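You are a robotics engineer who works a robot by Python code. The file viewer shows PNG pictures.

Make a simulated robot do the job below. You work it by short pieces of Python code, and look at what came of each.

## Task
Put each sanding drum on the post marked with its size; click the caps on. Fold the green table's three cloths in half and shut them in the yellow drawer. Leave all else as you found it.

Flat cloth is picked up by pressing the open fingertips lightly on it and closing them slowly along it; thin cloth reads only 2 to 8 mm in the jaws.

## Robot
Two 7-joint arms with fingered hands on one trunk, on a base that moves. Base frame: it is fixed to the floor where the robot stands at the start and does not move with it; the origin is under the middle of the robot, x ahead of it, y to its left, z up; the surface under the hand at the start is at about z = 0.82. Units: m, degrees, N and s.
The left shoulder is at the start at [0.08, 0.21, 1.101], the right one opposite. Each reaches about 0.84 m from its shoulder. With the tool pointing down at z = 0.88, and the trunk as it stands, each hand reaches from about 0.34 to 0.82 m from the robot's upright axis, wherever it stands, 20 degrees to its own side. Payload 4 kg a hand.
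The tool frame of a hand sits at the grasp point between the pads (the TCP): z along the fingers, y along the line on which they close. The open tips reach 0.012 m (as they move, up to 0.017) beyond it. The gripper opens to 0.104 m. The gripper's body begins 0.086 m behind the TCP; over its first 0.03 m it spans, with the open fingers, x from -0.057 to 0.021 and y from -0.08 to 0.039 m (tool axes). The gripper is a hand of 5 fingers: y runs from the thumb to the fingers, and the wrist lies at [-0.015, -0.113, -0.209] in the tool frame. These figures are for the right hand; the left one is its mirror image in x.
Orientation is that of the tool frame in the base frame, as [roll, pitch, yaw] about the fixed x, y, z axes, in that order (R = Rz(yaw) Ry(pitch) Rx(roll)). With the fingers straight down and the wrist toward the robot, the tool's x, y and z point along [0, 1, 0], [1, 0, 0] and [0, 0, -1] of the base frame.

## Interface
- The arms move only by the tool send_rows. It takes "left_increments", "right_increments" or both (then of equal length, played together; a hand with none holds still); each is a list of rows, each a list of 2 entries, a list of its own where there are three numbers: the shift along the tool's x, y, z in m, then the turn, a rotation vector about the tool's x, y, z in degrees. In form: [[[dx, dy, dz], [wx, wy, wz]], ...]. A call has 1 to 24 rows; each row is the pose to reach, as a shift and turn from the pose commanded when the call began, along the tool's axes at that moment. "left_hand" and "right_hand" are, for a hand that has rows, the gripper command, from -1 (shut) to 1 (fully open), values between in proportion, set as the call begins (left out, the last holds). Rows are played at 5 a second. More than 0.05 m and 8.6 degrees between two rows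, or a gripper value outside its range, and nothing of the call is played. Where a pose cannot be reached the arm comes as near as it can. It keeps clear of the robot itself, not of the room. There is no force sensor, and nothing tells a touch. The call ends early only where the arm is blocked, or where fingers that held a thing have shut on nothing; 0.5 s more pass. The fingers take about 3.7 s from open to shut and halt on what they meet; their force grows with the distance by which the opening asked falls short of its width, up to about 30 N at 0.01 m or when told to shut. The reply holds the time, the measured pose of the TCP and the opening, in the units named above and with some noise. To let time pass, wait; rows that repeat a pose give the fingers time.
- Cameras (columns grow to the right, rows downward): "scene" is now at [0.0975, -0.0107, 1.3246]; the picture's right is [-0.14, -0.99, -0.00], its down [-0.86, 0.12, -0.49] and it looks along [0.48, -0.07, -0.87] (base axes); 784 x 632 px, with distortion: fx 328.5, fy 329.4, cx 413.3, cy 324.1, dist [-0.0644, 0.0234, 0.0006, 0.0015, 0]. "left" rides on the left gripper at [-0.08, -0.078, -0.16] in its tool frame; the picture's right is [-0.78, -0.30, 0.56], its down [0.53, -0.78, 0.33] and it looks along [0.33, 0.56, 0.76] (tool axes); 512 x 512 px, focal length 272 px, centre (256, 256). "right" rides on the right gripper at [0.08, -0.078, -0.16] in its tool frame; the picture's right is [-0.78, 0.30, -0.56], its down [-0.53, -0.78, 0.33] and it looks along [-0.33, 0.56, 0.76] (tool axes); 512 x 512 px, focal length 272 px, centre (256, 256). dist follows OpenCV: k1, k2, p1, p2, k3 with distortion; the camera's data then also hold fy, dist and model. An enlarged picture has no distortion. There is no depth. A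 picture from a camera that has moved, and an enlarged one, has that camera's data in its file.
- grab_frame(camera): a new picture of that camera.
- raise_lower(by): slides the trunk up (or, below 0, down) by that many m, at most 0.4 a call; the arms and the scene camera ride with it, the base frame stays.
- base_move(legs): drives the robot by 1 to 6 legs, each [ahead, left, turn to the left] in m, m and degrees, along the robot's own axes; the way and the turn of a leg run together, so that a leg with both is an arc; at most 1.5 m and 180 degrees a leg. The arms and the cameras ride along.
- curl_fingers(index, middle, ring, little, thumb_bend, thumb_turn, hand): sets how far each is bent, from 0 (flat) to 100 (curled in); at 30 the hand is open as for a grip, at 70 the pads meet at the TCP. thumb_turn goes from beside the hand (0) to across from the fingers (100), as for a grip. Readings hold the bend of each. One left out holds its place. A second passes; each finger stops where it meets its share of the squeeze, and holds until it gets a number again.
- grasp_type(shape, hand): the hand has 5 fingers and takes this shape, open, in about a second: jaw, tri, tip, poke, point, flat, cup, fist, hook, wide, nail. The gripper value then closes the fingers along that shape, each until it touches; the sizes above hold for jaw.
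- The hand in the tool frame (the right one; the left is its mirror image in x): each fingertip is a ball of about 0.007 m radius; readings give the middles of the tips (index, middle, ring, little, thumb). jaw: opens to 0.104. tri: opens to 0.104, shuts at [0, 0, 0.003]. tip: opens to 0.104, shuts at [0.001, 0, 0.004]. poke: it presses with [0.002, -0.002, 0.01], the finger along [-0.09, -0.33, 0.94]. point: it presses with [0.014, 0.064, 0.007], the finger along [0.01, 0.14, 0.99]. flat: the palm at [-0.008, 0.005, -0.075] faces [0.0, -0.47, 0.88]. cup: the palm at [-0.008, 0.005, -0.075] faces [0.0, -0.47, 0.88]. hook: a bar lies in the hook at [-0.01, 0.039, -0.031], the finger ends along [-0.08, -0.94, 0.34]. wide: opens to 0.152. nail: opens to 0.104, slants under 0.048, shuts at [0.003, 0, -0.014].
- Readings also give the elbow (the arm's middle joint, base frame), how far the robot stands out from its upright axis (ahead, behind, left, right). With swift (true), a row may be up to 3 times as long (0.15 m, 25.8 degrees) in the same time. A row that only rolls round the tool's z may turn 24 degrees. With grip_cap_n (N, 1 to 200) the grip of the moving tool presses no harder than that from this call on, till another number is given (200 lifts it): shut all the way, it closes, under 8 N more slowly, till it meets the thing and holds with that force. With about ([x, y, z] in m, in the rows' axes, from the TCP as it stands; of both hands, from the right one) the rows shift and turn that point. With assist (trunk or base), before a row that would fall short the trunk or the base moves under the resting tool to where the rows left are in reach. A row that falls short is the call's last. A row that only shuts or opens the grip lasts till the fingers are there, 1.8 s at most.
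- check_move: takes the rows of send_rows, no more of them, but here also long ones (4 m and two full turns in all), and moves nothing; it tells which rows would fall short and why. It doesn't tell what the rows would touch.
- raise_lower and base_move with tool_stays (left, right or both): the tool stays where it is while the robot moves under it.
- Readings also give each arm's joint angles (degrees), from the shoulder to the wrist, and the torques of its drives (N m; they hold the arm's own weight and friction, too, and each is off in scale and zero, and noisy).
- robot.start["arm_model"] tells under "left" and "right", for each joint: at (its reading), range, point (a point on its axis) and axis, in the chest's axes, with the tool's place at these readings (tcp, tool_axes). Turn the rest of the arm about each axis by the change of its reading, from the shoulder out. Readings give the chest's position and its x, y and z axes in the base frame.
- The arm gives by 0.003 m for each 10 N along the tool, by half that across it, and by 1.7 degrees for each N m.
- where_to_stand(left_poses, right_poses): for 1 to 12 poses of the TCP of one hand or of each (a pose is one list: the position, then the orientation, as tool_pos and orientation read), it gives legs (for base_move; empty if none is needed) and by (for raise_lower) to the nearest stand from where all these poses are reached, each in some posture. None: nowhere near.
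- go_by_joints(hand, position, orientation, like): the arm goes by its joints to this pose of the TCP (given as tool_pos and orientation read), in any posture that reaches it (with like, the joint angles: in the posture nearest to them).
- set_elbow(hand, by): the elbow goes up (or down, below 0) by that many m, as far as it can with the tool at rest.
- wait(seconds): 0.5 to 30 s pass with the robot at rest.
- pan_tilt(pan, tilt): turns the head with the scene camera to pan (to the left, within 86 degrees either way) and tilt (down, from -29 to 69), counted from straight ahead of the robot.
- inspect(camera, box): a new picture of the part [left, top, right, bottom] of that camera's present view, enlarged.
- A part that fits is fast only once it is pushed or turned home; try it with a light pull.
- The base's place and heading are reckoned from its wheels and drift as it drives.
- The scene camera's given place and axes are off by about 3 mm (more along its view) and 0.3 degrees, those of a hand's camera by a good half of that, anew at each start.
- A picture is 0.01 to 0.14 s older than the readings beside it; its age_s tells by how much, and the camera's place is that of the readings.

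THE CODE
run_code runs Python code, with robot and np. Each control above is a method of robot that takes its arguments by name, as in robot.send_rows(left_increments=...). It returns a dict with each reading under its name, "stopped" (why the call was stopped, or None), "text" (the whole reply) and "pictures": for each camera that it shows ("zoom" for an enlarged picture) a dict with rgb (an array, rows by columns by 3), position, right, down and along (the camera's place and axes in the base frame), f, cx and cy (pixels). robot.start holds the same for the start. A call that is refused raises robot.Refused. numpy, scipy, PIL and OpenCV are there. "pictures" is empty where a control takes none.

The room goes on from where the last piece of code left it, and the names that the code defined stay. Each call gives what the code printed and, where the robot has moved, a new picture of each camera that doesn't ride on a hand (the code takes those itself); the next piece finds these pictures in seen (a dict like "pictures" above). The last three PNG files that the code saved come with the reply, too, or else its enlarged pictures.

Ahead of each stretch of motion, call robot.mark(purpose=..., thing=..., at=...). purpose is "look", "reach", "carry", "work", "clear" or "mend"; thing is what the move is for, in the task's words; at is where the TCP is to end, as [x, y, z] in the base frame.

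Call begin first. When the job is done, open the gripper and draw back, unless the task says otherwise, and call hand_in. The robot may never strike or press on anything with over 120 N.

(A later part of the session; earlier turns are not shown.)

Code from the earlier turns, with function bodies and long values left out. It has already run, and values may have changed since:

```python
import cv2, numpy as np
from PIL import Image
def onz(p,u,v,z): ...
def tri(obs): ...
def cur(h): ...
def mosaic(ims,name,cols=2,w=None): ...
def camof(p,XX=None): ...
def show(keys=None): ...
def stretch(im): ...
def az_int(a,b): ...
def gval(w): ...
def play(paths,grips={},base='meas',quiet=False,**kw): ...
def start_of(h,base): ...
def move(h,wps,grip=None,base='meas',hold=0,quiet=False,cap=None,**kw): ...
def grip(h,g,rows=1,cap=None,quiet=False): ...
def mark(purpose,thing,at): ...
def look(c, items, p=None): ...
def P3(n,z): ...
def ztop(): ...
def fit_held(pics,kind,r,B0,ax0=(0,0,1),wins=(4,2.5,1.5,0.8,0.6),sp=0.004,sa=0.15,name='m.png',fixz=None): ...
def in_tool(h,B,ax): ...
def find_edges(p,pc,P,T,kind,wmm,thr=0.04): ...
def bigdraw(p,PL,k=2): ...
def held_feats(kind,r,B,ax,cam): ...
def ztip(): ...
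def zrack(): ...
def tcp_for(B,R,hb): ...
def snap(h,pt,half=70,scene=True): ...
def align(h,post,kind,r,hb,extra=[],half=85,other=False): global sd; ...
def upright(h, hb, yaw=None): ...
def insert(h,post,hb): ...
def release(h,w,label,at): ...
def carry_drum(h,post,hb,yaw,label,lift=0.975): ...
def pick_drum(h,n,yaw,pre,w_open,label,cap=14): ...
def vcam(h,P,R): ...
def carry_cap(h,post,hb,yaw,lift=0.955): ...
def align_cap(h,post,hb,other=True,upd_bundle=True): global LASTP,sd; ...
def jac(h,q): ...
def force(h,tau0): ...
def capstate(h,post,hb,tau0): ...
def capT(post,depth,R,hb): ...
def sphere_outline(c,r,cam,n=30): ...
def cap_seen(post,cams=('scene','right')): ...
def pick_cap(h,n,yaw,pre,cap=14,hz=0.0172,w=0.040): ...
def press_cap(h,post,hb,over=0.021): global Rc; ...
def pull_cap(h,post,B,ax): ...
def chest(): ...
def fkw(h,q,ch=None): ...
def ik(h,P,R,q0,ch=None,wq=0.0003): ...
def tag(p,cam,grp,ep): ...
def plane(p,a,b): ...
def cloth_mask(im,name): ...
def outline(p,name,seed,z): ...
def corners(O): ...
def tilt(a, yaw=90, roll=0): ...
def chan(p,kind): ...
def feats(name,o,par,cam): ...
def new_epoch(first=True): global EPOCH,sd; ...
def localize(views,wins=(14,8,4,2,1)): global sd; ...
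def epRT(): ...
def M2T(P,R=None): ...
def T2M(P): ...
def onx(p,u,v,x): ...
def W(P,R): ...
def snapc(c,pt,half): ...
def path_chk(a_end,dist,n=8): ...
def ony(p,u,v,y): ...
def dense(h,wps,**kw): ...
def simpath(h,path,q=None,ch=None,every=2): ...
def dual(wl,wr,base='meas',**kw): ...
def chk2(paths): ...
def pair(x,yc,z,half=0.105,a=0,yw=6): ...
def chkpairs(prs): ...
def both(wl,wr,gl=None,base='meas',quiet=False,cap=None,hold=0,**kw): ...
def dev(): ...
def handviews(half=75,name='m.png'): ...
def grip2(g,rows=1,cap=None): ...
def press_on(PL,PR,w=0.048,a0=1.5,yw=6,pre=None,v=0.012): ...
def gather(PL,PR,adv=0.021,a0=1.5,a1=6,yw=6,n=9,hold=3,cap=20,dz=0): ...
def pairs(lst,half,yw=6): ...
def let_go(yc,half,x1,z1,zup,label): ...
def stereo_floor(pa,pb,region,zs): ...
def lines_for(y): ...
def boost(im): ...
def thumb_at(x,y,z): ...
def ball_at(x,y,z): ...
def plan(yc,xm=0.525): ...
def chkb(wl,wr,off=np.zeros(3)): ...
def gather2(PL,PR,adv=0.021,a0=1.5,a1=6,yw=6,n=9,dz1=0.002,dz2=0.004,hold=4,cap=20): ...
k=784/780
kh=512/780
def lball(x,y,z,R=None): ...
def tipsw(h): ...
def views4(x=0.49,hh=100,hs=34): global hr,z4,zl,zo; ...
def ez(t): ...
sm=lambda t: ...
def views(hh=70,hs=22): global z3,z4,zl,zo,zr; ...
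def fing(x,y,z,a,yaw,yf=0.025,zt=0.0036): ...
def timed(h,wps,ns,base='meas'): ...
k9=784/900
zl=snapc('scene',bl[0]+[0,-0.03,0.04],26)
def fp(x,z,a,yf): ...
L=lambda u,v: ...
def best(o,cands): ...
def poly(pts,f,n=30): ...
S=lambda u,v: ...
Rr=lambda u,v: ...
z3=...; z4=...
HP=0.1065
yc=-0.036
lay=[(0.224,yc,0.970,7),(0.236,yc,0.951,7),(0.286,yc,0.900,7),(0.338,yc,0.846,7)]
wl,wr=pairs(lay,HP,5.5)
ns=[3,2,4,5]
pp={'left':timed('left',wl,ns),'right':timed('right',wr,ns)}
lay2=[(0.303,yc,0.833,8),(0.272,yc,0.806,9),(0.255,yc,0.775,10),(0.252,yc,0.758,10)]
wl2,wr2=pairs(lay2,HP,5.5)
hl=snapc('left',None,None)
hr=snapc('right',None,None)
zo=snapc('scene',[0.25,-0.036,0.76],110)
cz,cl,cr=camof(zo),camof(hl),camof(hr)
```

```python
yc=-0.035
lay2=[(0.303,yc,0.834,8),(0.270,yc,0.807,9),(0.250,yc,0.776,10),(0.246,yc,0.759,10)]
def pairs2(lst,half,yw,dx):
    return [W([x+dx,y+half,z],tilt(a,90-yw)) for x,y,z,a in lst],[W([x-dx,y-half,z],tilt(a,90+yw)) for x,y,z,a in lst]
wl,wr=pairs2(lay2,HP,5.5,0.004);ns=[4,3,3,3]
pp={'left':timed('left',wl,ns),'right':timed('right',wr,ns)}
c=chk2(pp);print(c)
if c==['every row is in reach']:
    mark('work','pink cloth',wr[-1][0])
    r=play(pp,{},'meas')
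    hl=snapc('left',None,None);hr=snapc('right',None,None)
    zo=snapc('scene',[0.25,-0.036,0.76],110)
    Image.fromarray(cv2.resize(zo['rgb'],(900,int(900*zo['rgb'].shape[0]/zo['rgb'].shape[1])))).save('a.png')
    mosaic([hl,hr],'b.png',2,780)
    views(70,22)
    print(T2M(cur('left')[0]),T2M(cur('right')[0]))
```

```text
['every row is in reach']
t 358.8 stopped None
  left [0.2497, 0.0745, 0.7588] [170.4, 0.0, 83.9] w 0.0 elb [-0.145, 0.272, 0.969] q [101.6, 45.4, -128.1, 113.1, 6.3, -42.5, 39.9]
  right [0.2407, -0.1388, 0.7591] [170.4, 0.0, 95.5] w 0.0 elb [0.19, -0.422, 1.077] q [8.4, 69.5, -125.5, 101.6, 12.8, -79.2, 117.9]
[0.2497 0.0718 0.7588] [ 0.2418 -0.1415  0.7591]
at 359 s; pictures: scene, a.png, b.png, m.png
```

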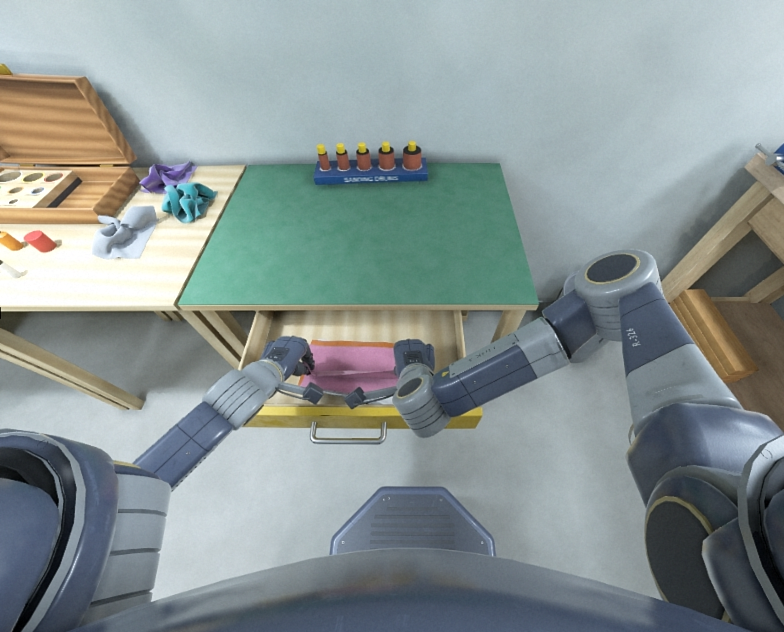

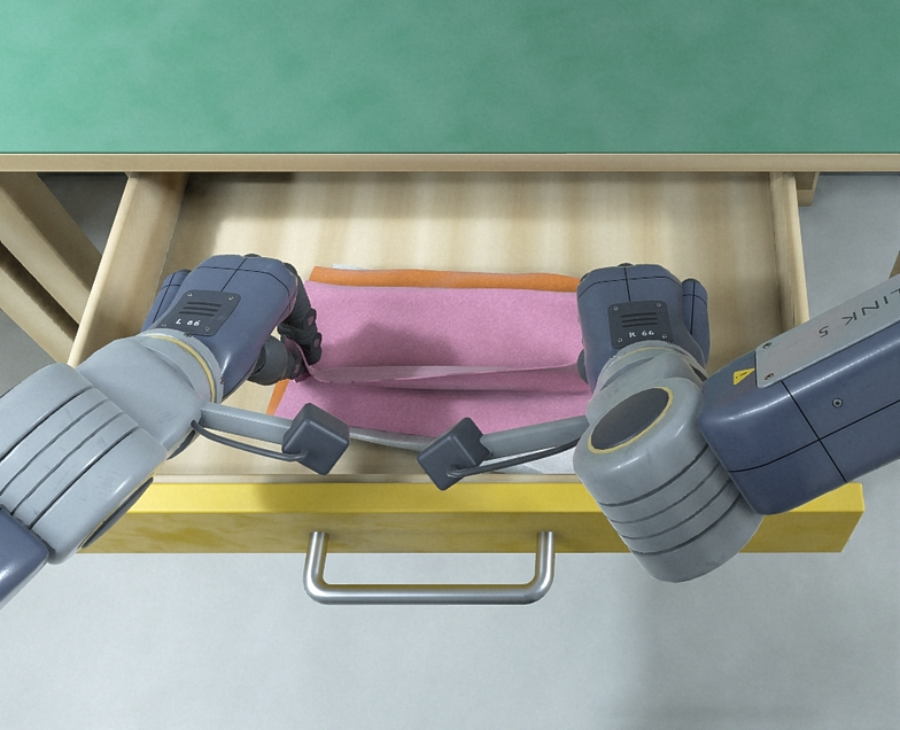

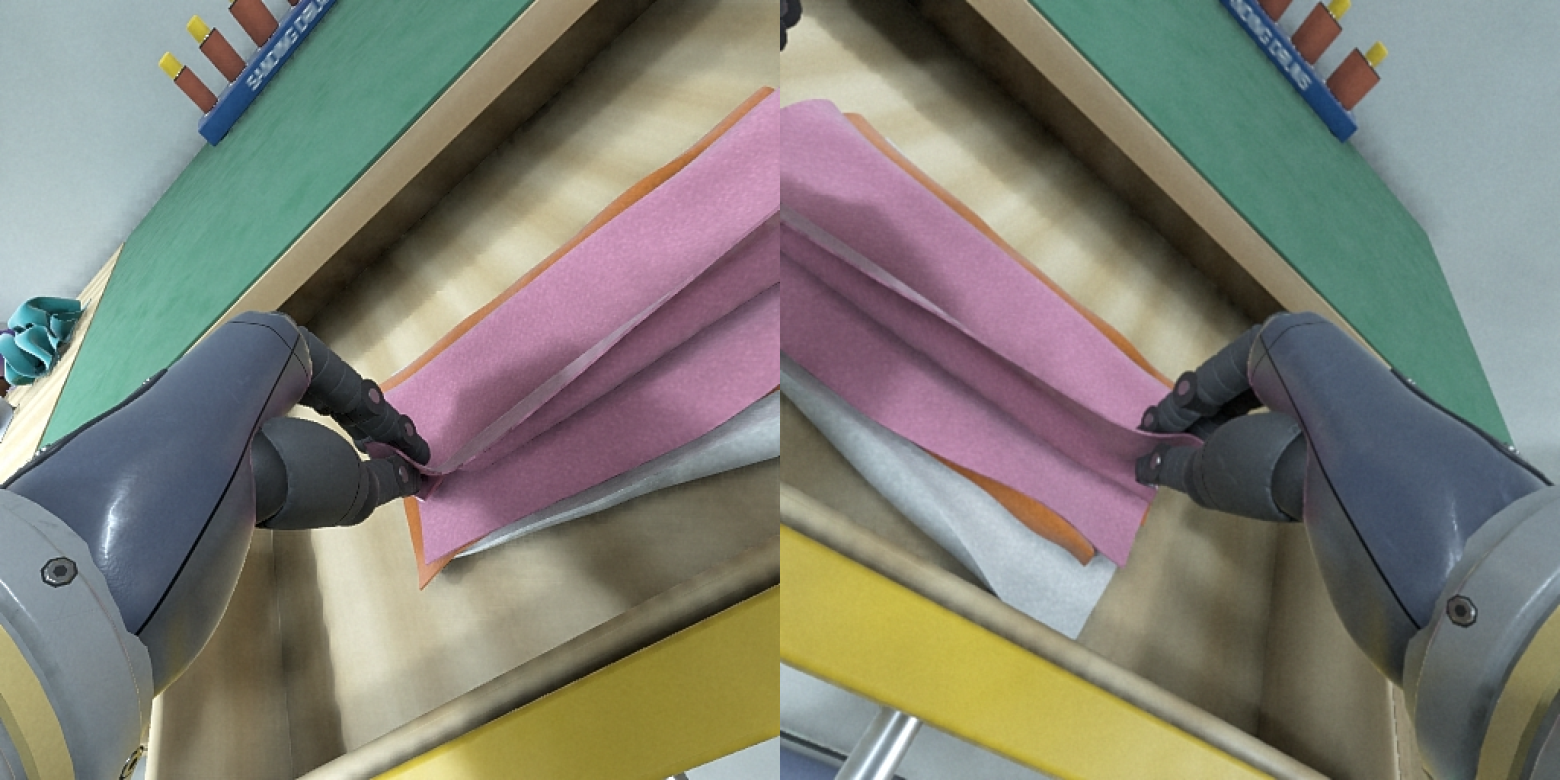

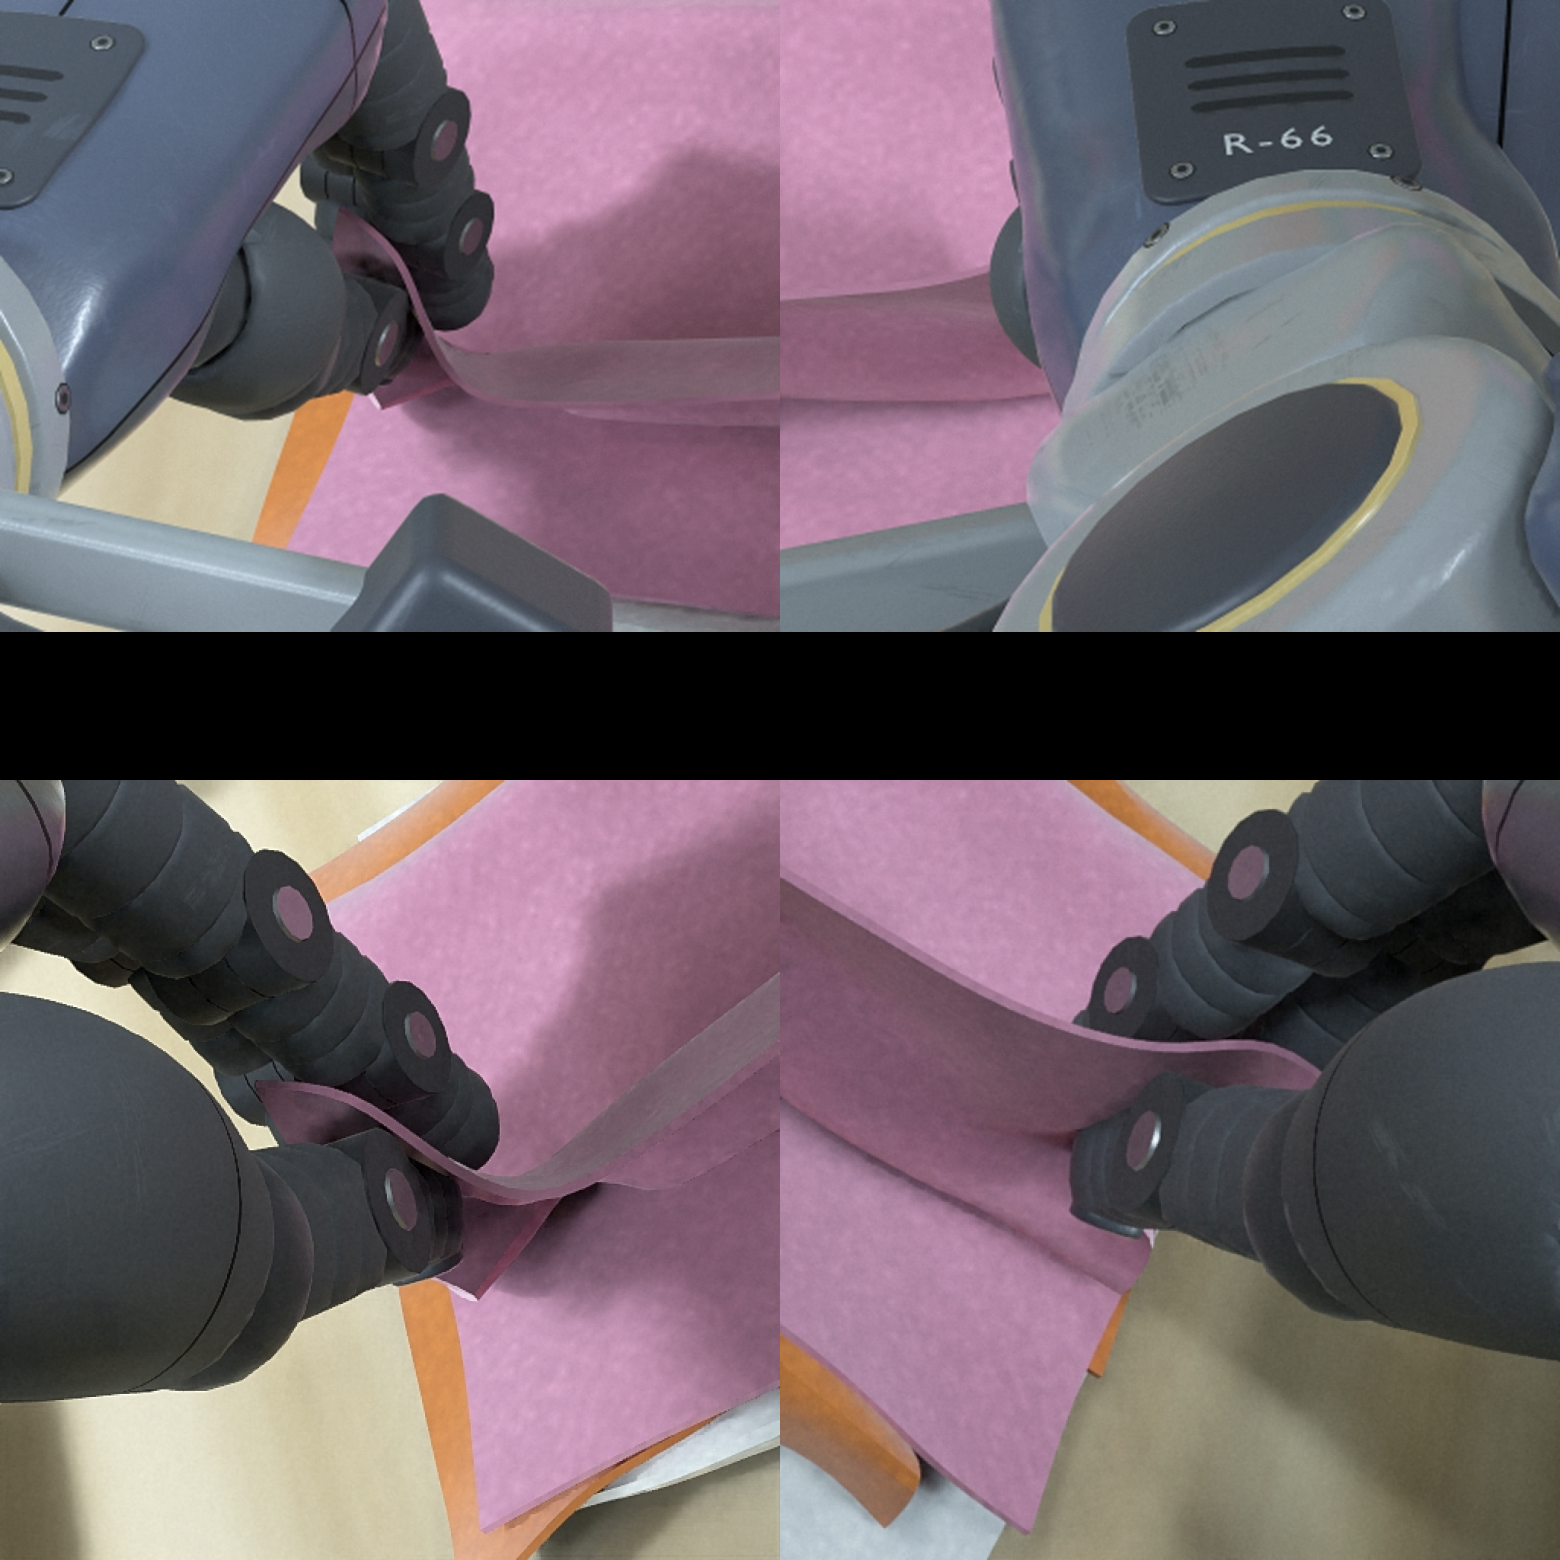

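```python
cz,cl,cr=camof(zo),camof(hl),camof(hr)
c4,c3,czl=camof(z4),camof(z3),camof(zl)
print(z4['rgb'].shape,zl['rgb'].shape)
k4=z4['rgb'].shape[1]/780
print('flap corner L',tri([(czl,338*k,209*k),(c4,255*k4,302*k4)]))
print('crease L',tri([(czl,382*k,407*k),(c4,478*k4,520*k4)]))
print('bottom L',onz(c4,484*k4,752*k4,0.735),'bottom R',onz(c3,250*k4,753*k4,0.732),'crease R',onz(c3,343*k4,515*k4,0.738))
# flap top edge in mid: intersect ray from scene with curve in hand cams
def mid(cA,ptA,cB,ptsB):
    best=None
    ptsB=np.array(ptsB,float);t=np.linspace(0,len(ptsB)-1,200)
    for u,v in zip(np.interp(t,range(len(ptsB)),ptsB[:,0]),np.interp(t,range(len(ptsB)),ptsB[:,1])):
        Xx,e=tri([(cA,*ptA),(cB,u,v)])
        if best is None or e[0]<best[1]: best=(Xx,e[0])
    return best
topR=np.array([(0,216),(90,263),(170,322),(260,390),(340,428)])*kh
topL=np.array([(450,472),(540,405),(610,345),(680,287),(778,210)])*kh
print('top via hands', [mid(cl,p,cr,topR) for p in topL[1:]])
crR=np.array([(0,290),(100,350),(200,412),(300,468),(370,500)])*kh
crL=np.array([(480,474),(560,425),(650,365),(720,320),(778,285)])*kh
print('crease via hands', [mid(cl,p,cr,crR) for p in crL[1:]])
print('fold',[np.round(onz(cz,u*k9,v*k9,0.745),3) for u,v in [(308,281),(440,287),(575,292)]])
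```

```text
(512, 512, 3) (636, 784, 3)
flap corner L (array([0.2508, 0.0727, 0.7838]), [0.0008311735732870823, 0.0008311735732871996])
crease L (array([0.2409, 0.0781, 0.7341]), [0.0004253514959876748, 0.0004253514959877341])
bottom L [0.2137 0.088  0.735 ] bottom R [ 0.204  -0.1538  0.732 ] crease R [ 0.2354 -0.1515  0.738 ]
top via hands [(array([0.2182, 0.0058, 0.7813]), 2.7297781088466374e-05), (array([ 0.2194, -0.0217,  0.7846]), 2.406934887210559e-06), (array([ 0.2781, -0.0814,  0.7032]), 2.771916344852287e-06), (array([ 0.245 , -0.0981,  0.7547]), 1.0660717018640372e-05)]
crease via hands [(array([ 1.4339,  0.0204, -1.4044]), 7.797779082267861e-05), (array([ 0.4103, -0.113 ,  0.4203]), 0.00011019567346065458), (array([ 0.2978, -0.1134,  0.6186]), 7.300768595039181e-05), (array([ 0.2552, -0.1091,  0.6927]), 5.1153177057030905e-05)]
fold [array([0.315, 0.08 , 0.745]), array([ 0.31 , -0.015,  0.745]), array([ 0.306, -0.111,  0.745])]
at 359 s; pictures: none, as the robot has not moved
```

```python
lay3=[(0.262,yc,0.792,9),(0.298,yc,0.812,8),(0.279,yc,0.785,9),(0.266,yc,0.759,10)]
wl,wr=pairs2(lay3,HP,5.5,0.005);ns=[3,3,3,3]
pp={'left':timed('left',wl,ns),'right':timed('right',wr,ns)}
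c=chk2(pp);print(c)
if c==['every row is in reach']:
    mark('work','pink cloth',wr[-1][0])
    r=play(pp,{},'meas')
    hl=snapc('left',None,None);hr=snapc('right',None,None)
    zo=snapc('scene',[0.25,-0.036,0.76],110)
    Image.fromarray(cv2.resize(zo['rgb'],(900,int(900*zo['rgb'].shape[0]/zo['rgb'].shape[1])))).save('a.png')
    mosaic([hl,hr],'b.png',2,780)
    views(90,22)
    print(T2M(cur('left')[0]),T2M(cur('right')[0]))
```

```text
['every row is in reach']
t 362.0 stopped None
  left [0.2713, 0.0741, 0.7591] [169.9, -0.2, 84.3] w 0.0 elb [-0.119, 0.279, 0.97] q [94.4, 46.1, -123.6, 110.3, 6.5, -43.1, 43.4]
  right [0.2598, -0.1387, 0.7591] [169.8, 0.0, 95.1] w 0.0 elb [0.19, -0.425, 1.078] q [8.9, 70.0, -124.5, 99.1, 13.1, -76.9, 116.4]
[0.2713 0.0715 0.7591] [ 0.2609 -0.1413  0.7591]
at 362 s; pictures: scene, a.png, b.png, m.png
```

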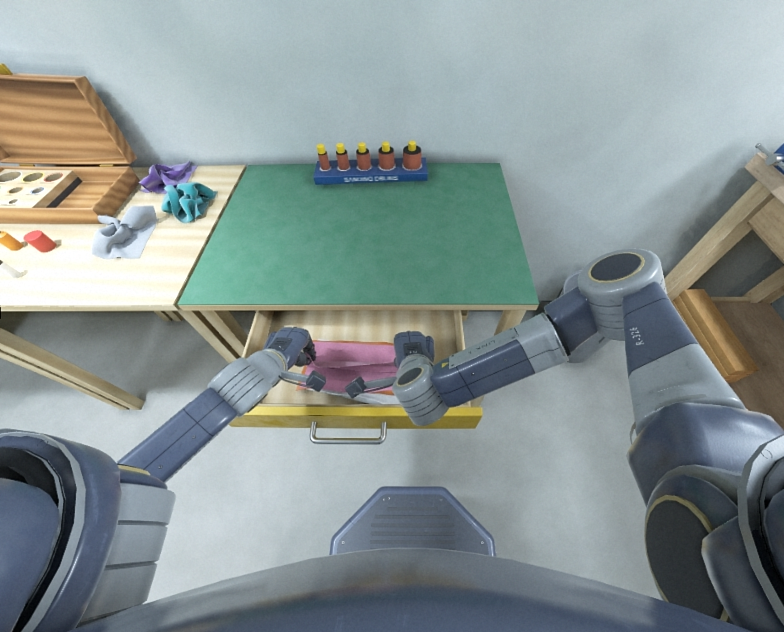

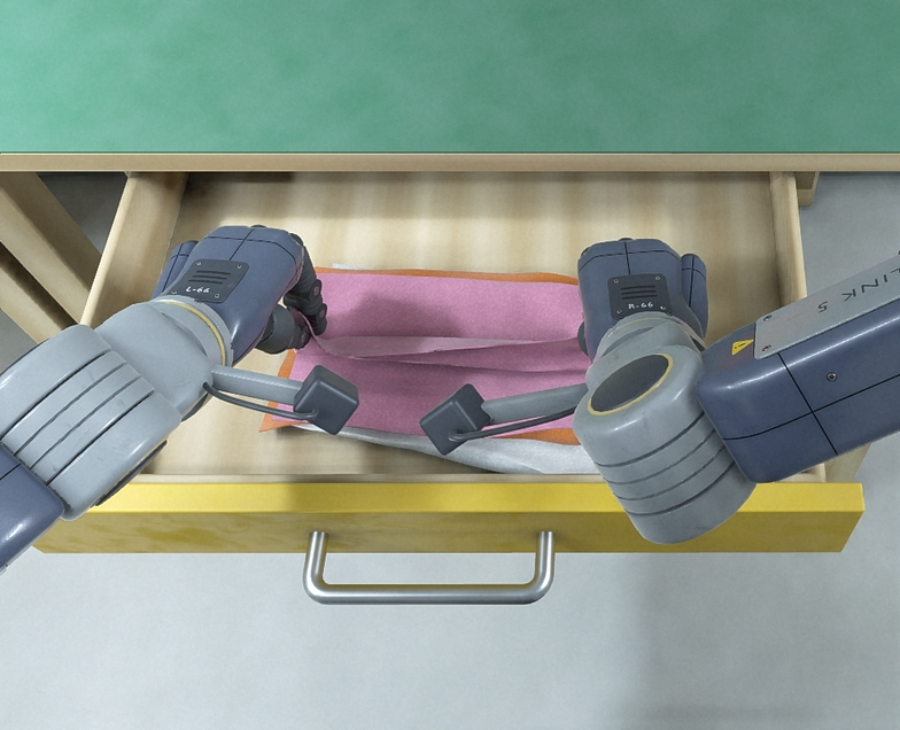

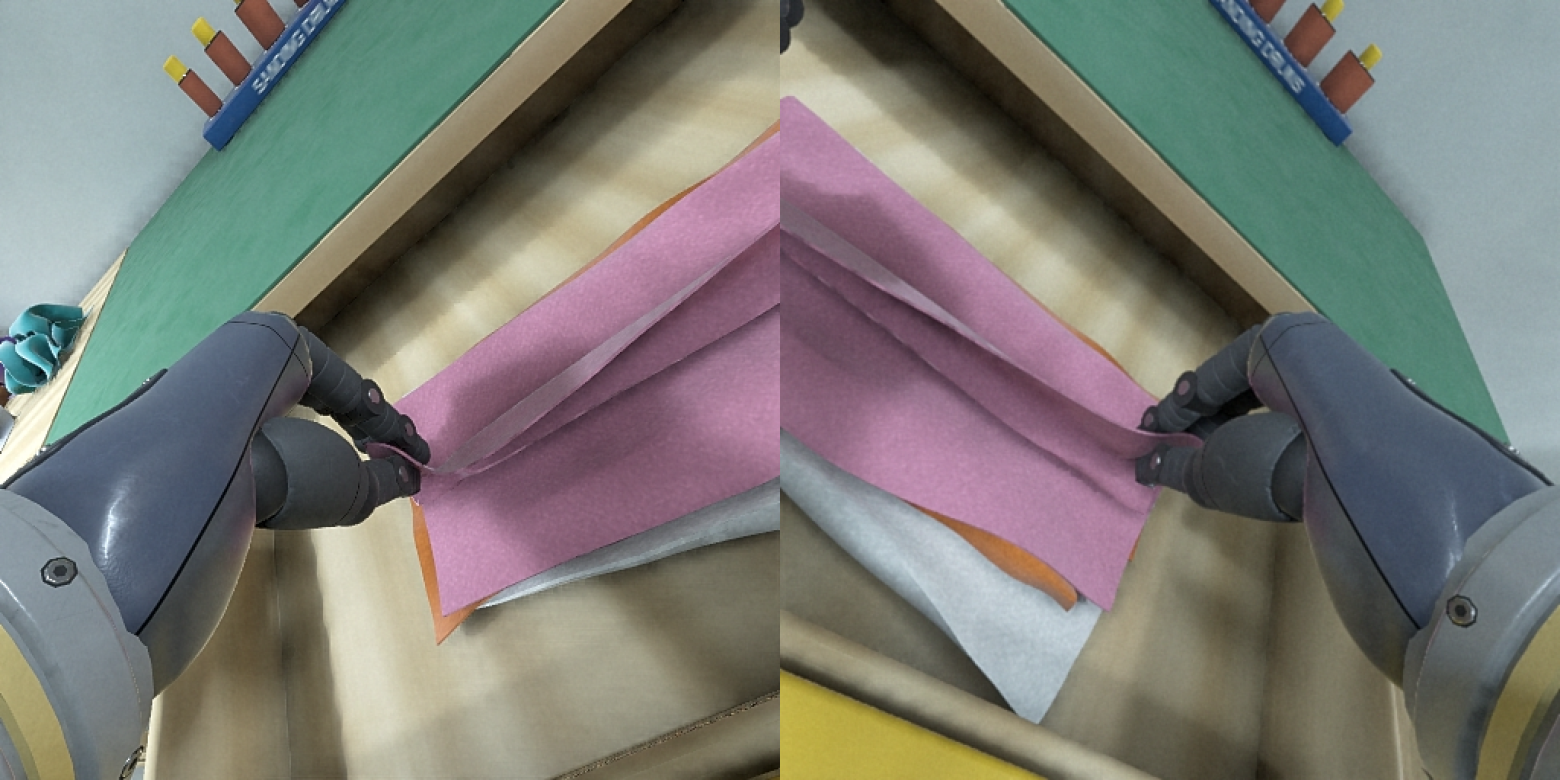

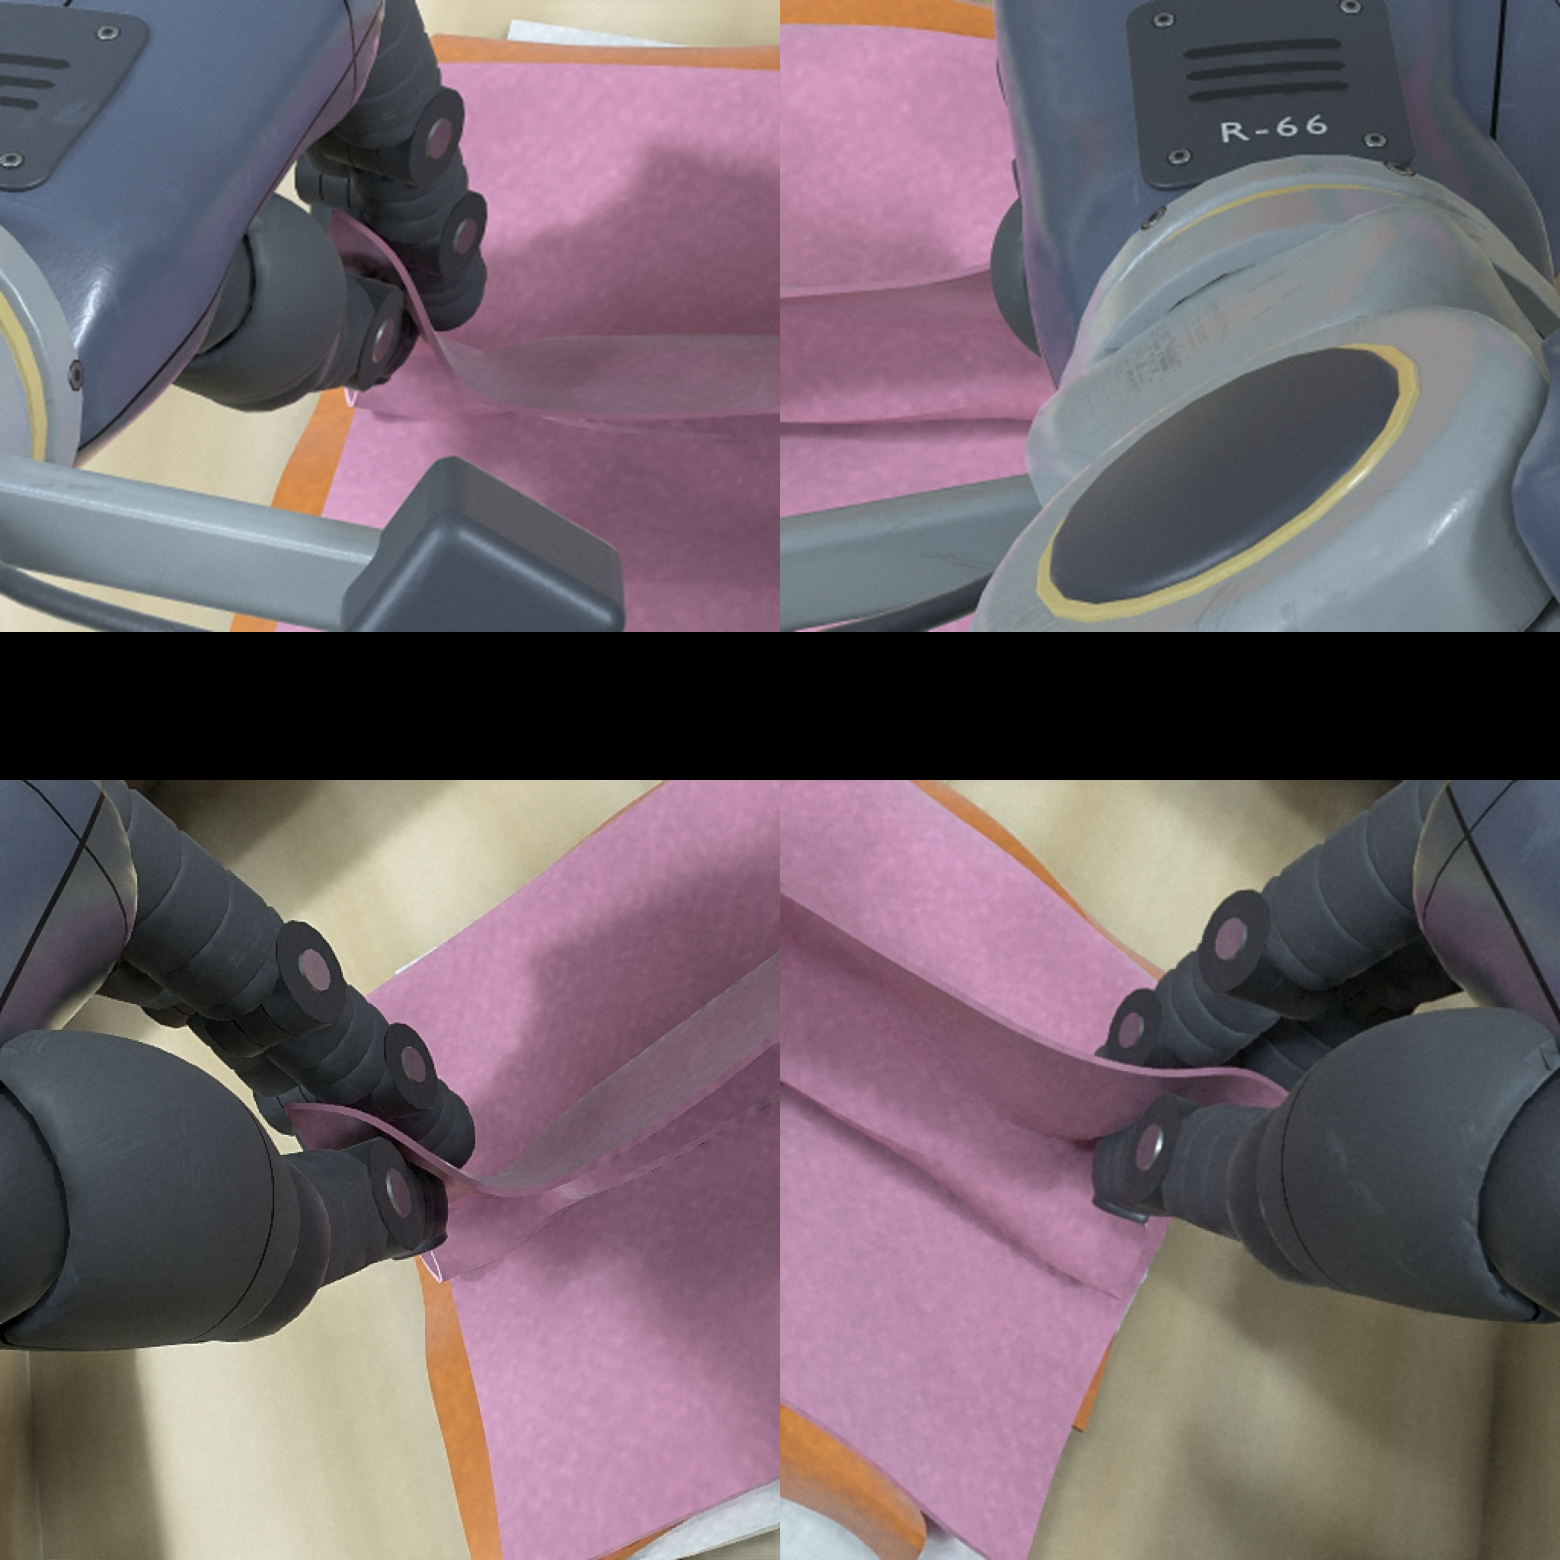

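```python
rl=[(0.264,yc,0.759,10),(0.252,yc,0.761,10),(0.232,yc,0.790,10),(0.222,yc,0.835,10)]
wl,wr=pairs2(rl,HP,5.5,0.005);ns=[2,3,4,4]
pp={'left':timed('left',wl,ns,'cmd'),'right':timed('right',wr,ns,'cmd')}
c=chk2(pp);print(c)
if c==['every row is in reach']:
    mark('clear','pink cloth',wr[-1][0])
    r=play(pp,{'left':gval(0.04),'right':gval(0.04)},'cmd')
    hl=snapc('left',None,None);hr=snapc('right',None,None)
    zo=snapc('scene',[0.25,-0.036,0.76],110)
    Image.fromarray(cv2.resize(zo['rgb'],(900,int(900*zo['rgb'].shape[0]/zo['rgb'].shape[1])))).save('a.png')
    mosaic([hl,hr],'b.png',2,780)
    print(T2M(cur('left')[0]),T2M(cur('right')[0]))
```

```text
['every row is in reach']
t 365.8 stopped None
  left [0.2268, 0.0741, 0.8348] [169.9, -0.2, 84.3] w 0.0408 elb [-0.128, 0.321, 1.032] q [95.8, 60.3, -124.4, 128.0, 10.2, -51.0, 52.4]
  right [0.2156, -0.1386, 0.8352] [169.9, -0.1, 95.1] w 0.0421 elb [0.197, -0.427, 1.102] q [8.8, 75.0, -117.4, 114.5, 19.5, -90.7, 114.8]
[0.2268 0.0713 0.8348] [ 0.2167 -0.1415  0.8352]
at 366 s; pictures: scene, a.png, b.png
```

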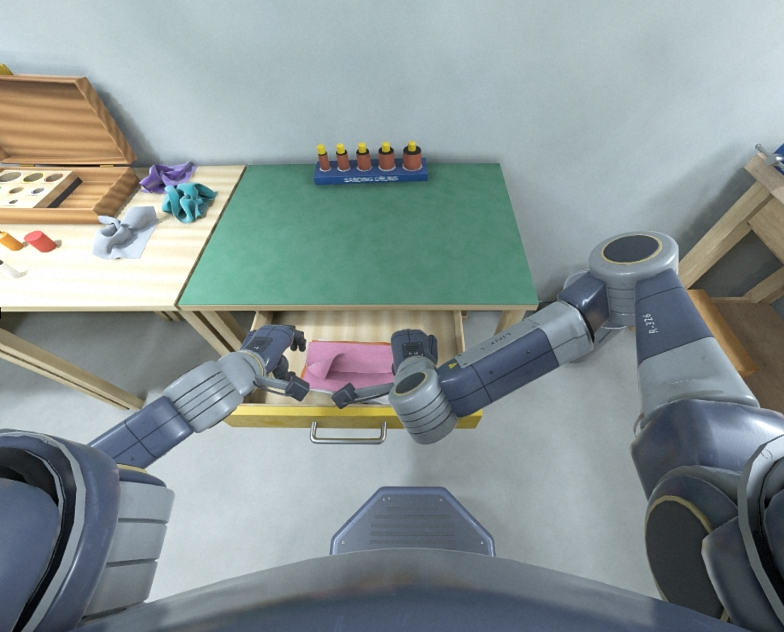

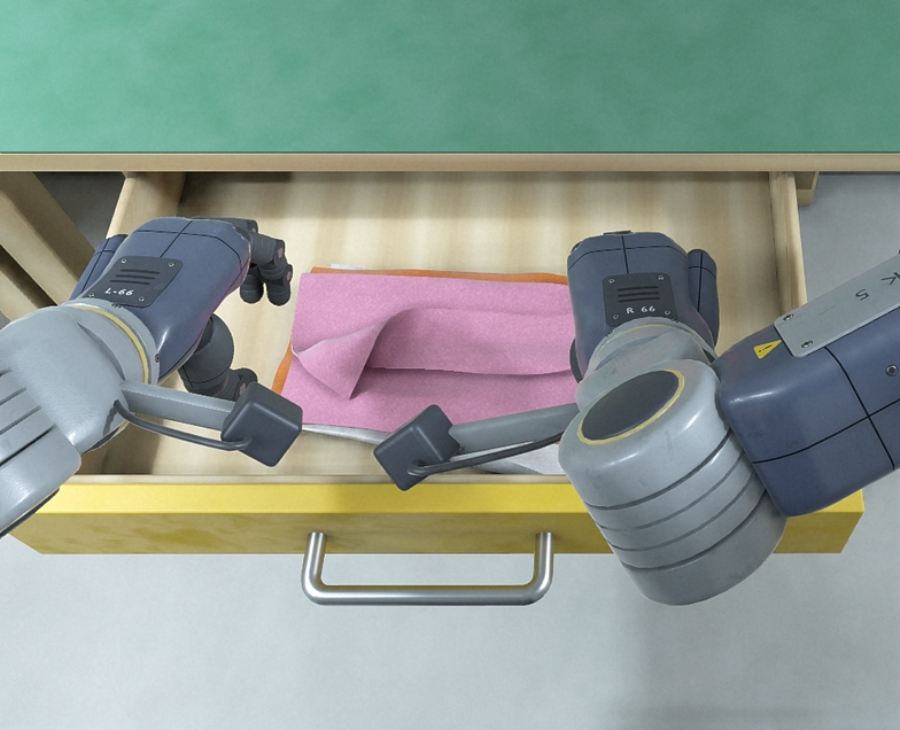

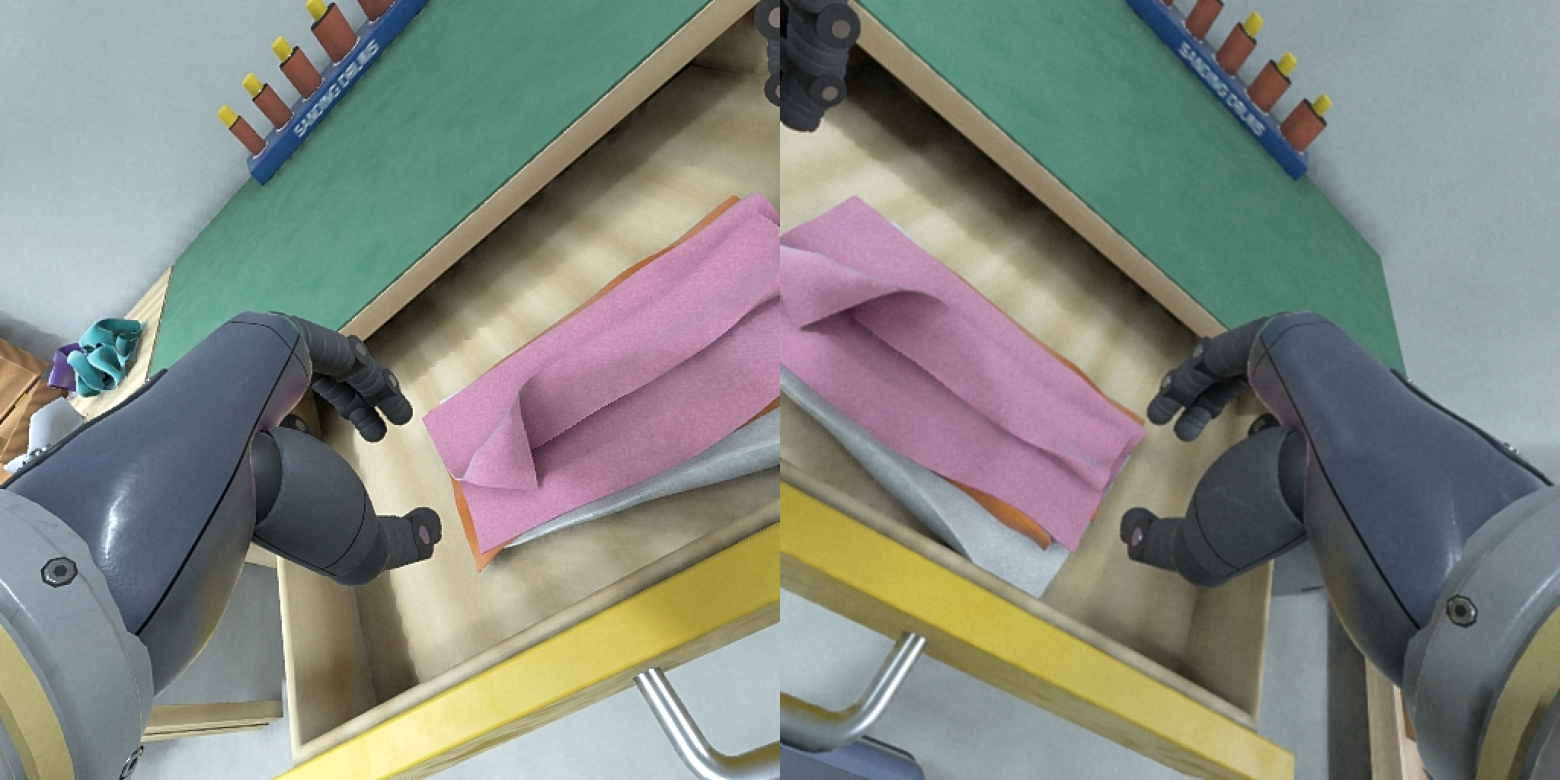

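```python
z1=snapc('scene',[0.26,0.02,0.745],40);z2=snapc('left',[0.26,0.03,0.745],70);z3=snapc('right',[0.26,0.01,0.745],70);z4=snapc('right',[0.26,-0.11,0.745],70)
mosaic([z1,z2,z3,z4],'m.png',2,780)
```

```text
at 366 s; pictures: m.png
```

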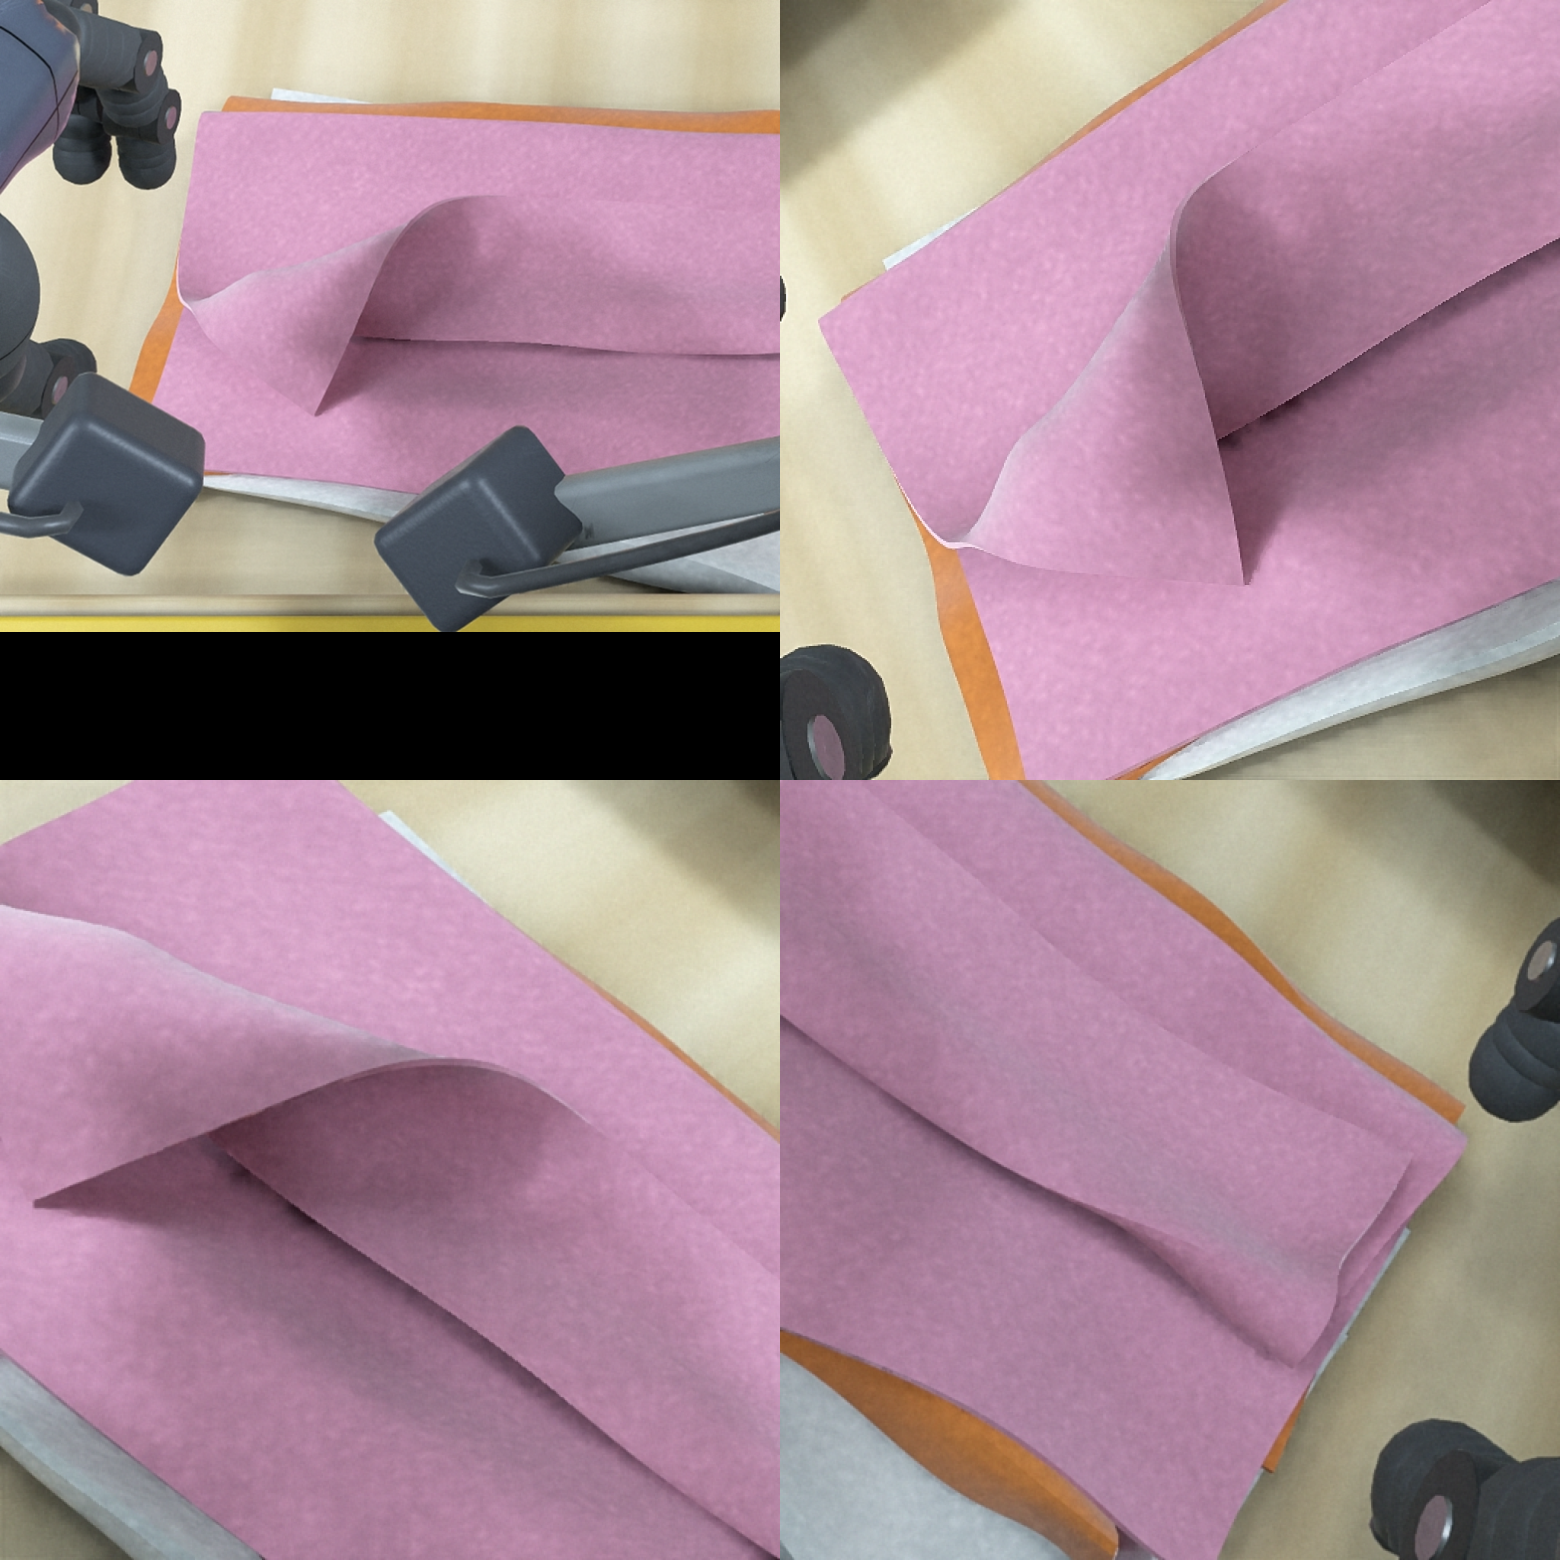

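```python
c1,c2,c3,c4=[camof(z) for z in (z1,z2,z3,z4)]
k4=512/780
A=lambda u,v:(c1,u*k,v*k);B=lambda u,v:(c2,(u-780)*k4,v*k4);C=lambda u,v:(c3,u*k4,(v-780)*k4);D=lambda u,v:(c4,(u-780)*k4,(v-780)*k4)
print('corner',tri([A(316,415),B(1245,584),C(34,1203)]))
print('crease L end',tri([A(186,305),B(950,546)]))
print('fold L',tri([A(201,113),B(819,321)]))
edgeC=np.array([(34,1203),(210,1133),(330,1085),(410,1058),(470,1062),(530,1085),(590,1122),(700,1205),(778,1270)],float);edgeC=np.c_[edgeC[:,0]*k4,(edgeC[:,1]-780)*k4]
for p in [(335,375),(355,332),(375,275),(392,240),(415,212),(445,198),(490,195),(600,203),(700,208)]:
    print(p,mid(c1,(p[0]*k,p[1]*k),c3,edgeC))
crC=np.array([(215,1140),(310,1215),(480,1340),(640,1470),(755,1558)],float);crC=np.c_[crC[:,0]*k4,(crC[:,1]-780)*k4]
for p in [(400,339),(480,342),(560,347),(660,353)]:
    print('crease',p,mid(c1,(p[0]*k,p[1]*k),c3,crC))
for z in (0.735,0.745):
    print('R corner',onz(*D(1413,1152),z),'R crease',onz(*D(1297,1365),z),'R fold',onz(*D(1467,1138),z),'crease',onz(*D(1100,1210),z),onz(*D(785,1020),z))
```

```text
corner (array([0.2272, 0.0384, 0.7356]), [0.000334722381023725, 0.00029833370942619473, 3.6505988941648275e-05])
crease L end (array([0.2566, 0.0776, 0.7463]), [8.164897888552936e-05, 8.16489788855978e-05])
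fold L (array([0.3227, 0.0854, 0.7411]), [0.0010304037590329056, 0.00103040375903289])
(335, 375) (array([0.2368, 0.0328, 0.7427]), 0.00017287341130992672)
(355, 332) (array([0.2464, 0.0269, 0.7504]), 0.00014318554377433827)
(375, 275) (array([0.265 , 0.0243, 0.7488]), 7.875610260830123e-05)
(392, 240) (array([0.275 , 0.0204, 0.751 ]), 2.896279354776705e-05)
(415, 212) (array([0.2897, 0.0178, 0.7407]), 7.345226458396558e-05)
(445, 198) (array([0.2975, 0.0111, 0.735 ]), 0.00010697430551342875)
(490, 195) (array([ 0.2985, -0.0021,  0.735 ]), 0.00020826204051241316)
(600, 203) (array([ 0.2939, -0.0361,  0.7387]), 9.394319202335335e-05)
(700, 208) (array([ 0.3009, -0.0518,  0.7262]), 0.012066725158934338)
crease (400, 339) (array([0.2538, 0.0194, 0.73  ]), 2.7626967432367563e-05)
crease (480, 342) (array([ 0.2549, -0.0028,  0.7257]), 4.738497472350922e-05)
crease (560, 347) (array([ 0.2557, -0.0254,  0.7209]), 4.9445762778137425e-05)
crease (660, 353) (array([ 0.2596, -0.053 ,  0.7088]), 8.394244491468949e-05)
R corner [ 0.3026 -0.1545  0.735 ] R crease [ 0.2458 -0.1512  0.735 ] R fold [ 0.3147 -0.1645  0.735 ] crease [ 0.2498 -0.1051  0.735 ] [ 0.2466 -0.044   0.735 ]
R corner [ 0.2946 -0.1511  0.745 ] R crease [ 0.2401 -0.1479  0.745 ] R fold [ 0.3062 -0.1607  0.745 ] crease [ 0.2439 -0.1037  0.745 ] [ 0.2408 -0.0451  0.745 ]
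at 366 s; pictures: none, as the robot has not moved
```

```python
Rl=tilt(8,84.5)
w1=[W([0.275,0.066,0.805],Rl),W([0.300,0.062,0.772],Rl),W([0.300,0.060,0.750],Rl),W([0.268,0.038,0.749],Rl),W([0.243,0.012,0.749],Rl)]
pp={'left':timed('left',w1,[5,3,3,4,4],'meas')}
c=chk2(pp);print(c)
if c==['every row is in reach']:
    mark('mend','pink cloth',w1[-1][0])
    r=play(pp,{'left':-1},'meas')
    hl=snapc('left',None,None);hr=snapc('right',None,None)
    zo=snapc('scene',[0.26,-0.036,0.75],75)
    Image.fromarray(cv2.resize(zo['rgb'],(900,int(900*zo['rgb'].shape[0]/zo['rgb'].shape[1])))).save('a.png')
    mosaic([hl,hr],'b.png',2,780)
    print(T2M(cur('left')[0]),tipsw('left'))
```

```text
['every row is in reach']
t 369.9 stopped None
  left [0.2426, 0.0144, 0.7497] [171.7, 0.2, 84.3] w 0.0 elb [-0.094, 0.272, 0.96] q [88.4, 43.0, -130.9, 113.4, -5.5, -52.3, 56.8]
[0.2429 0.0117 0.7497] [[ 0.2488 -0.0002  0.7469]
 [ 0.2375  0.0209  0.7497]
 [ 0.2476  0.0092  0.7503]]
at 370 s; pictures: scene, a.png, b.png
```

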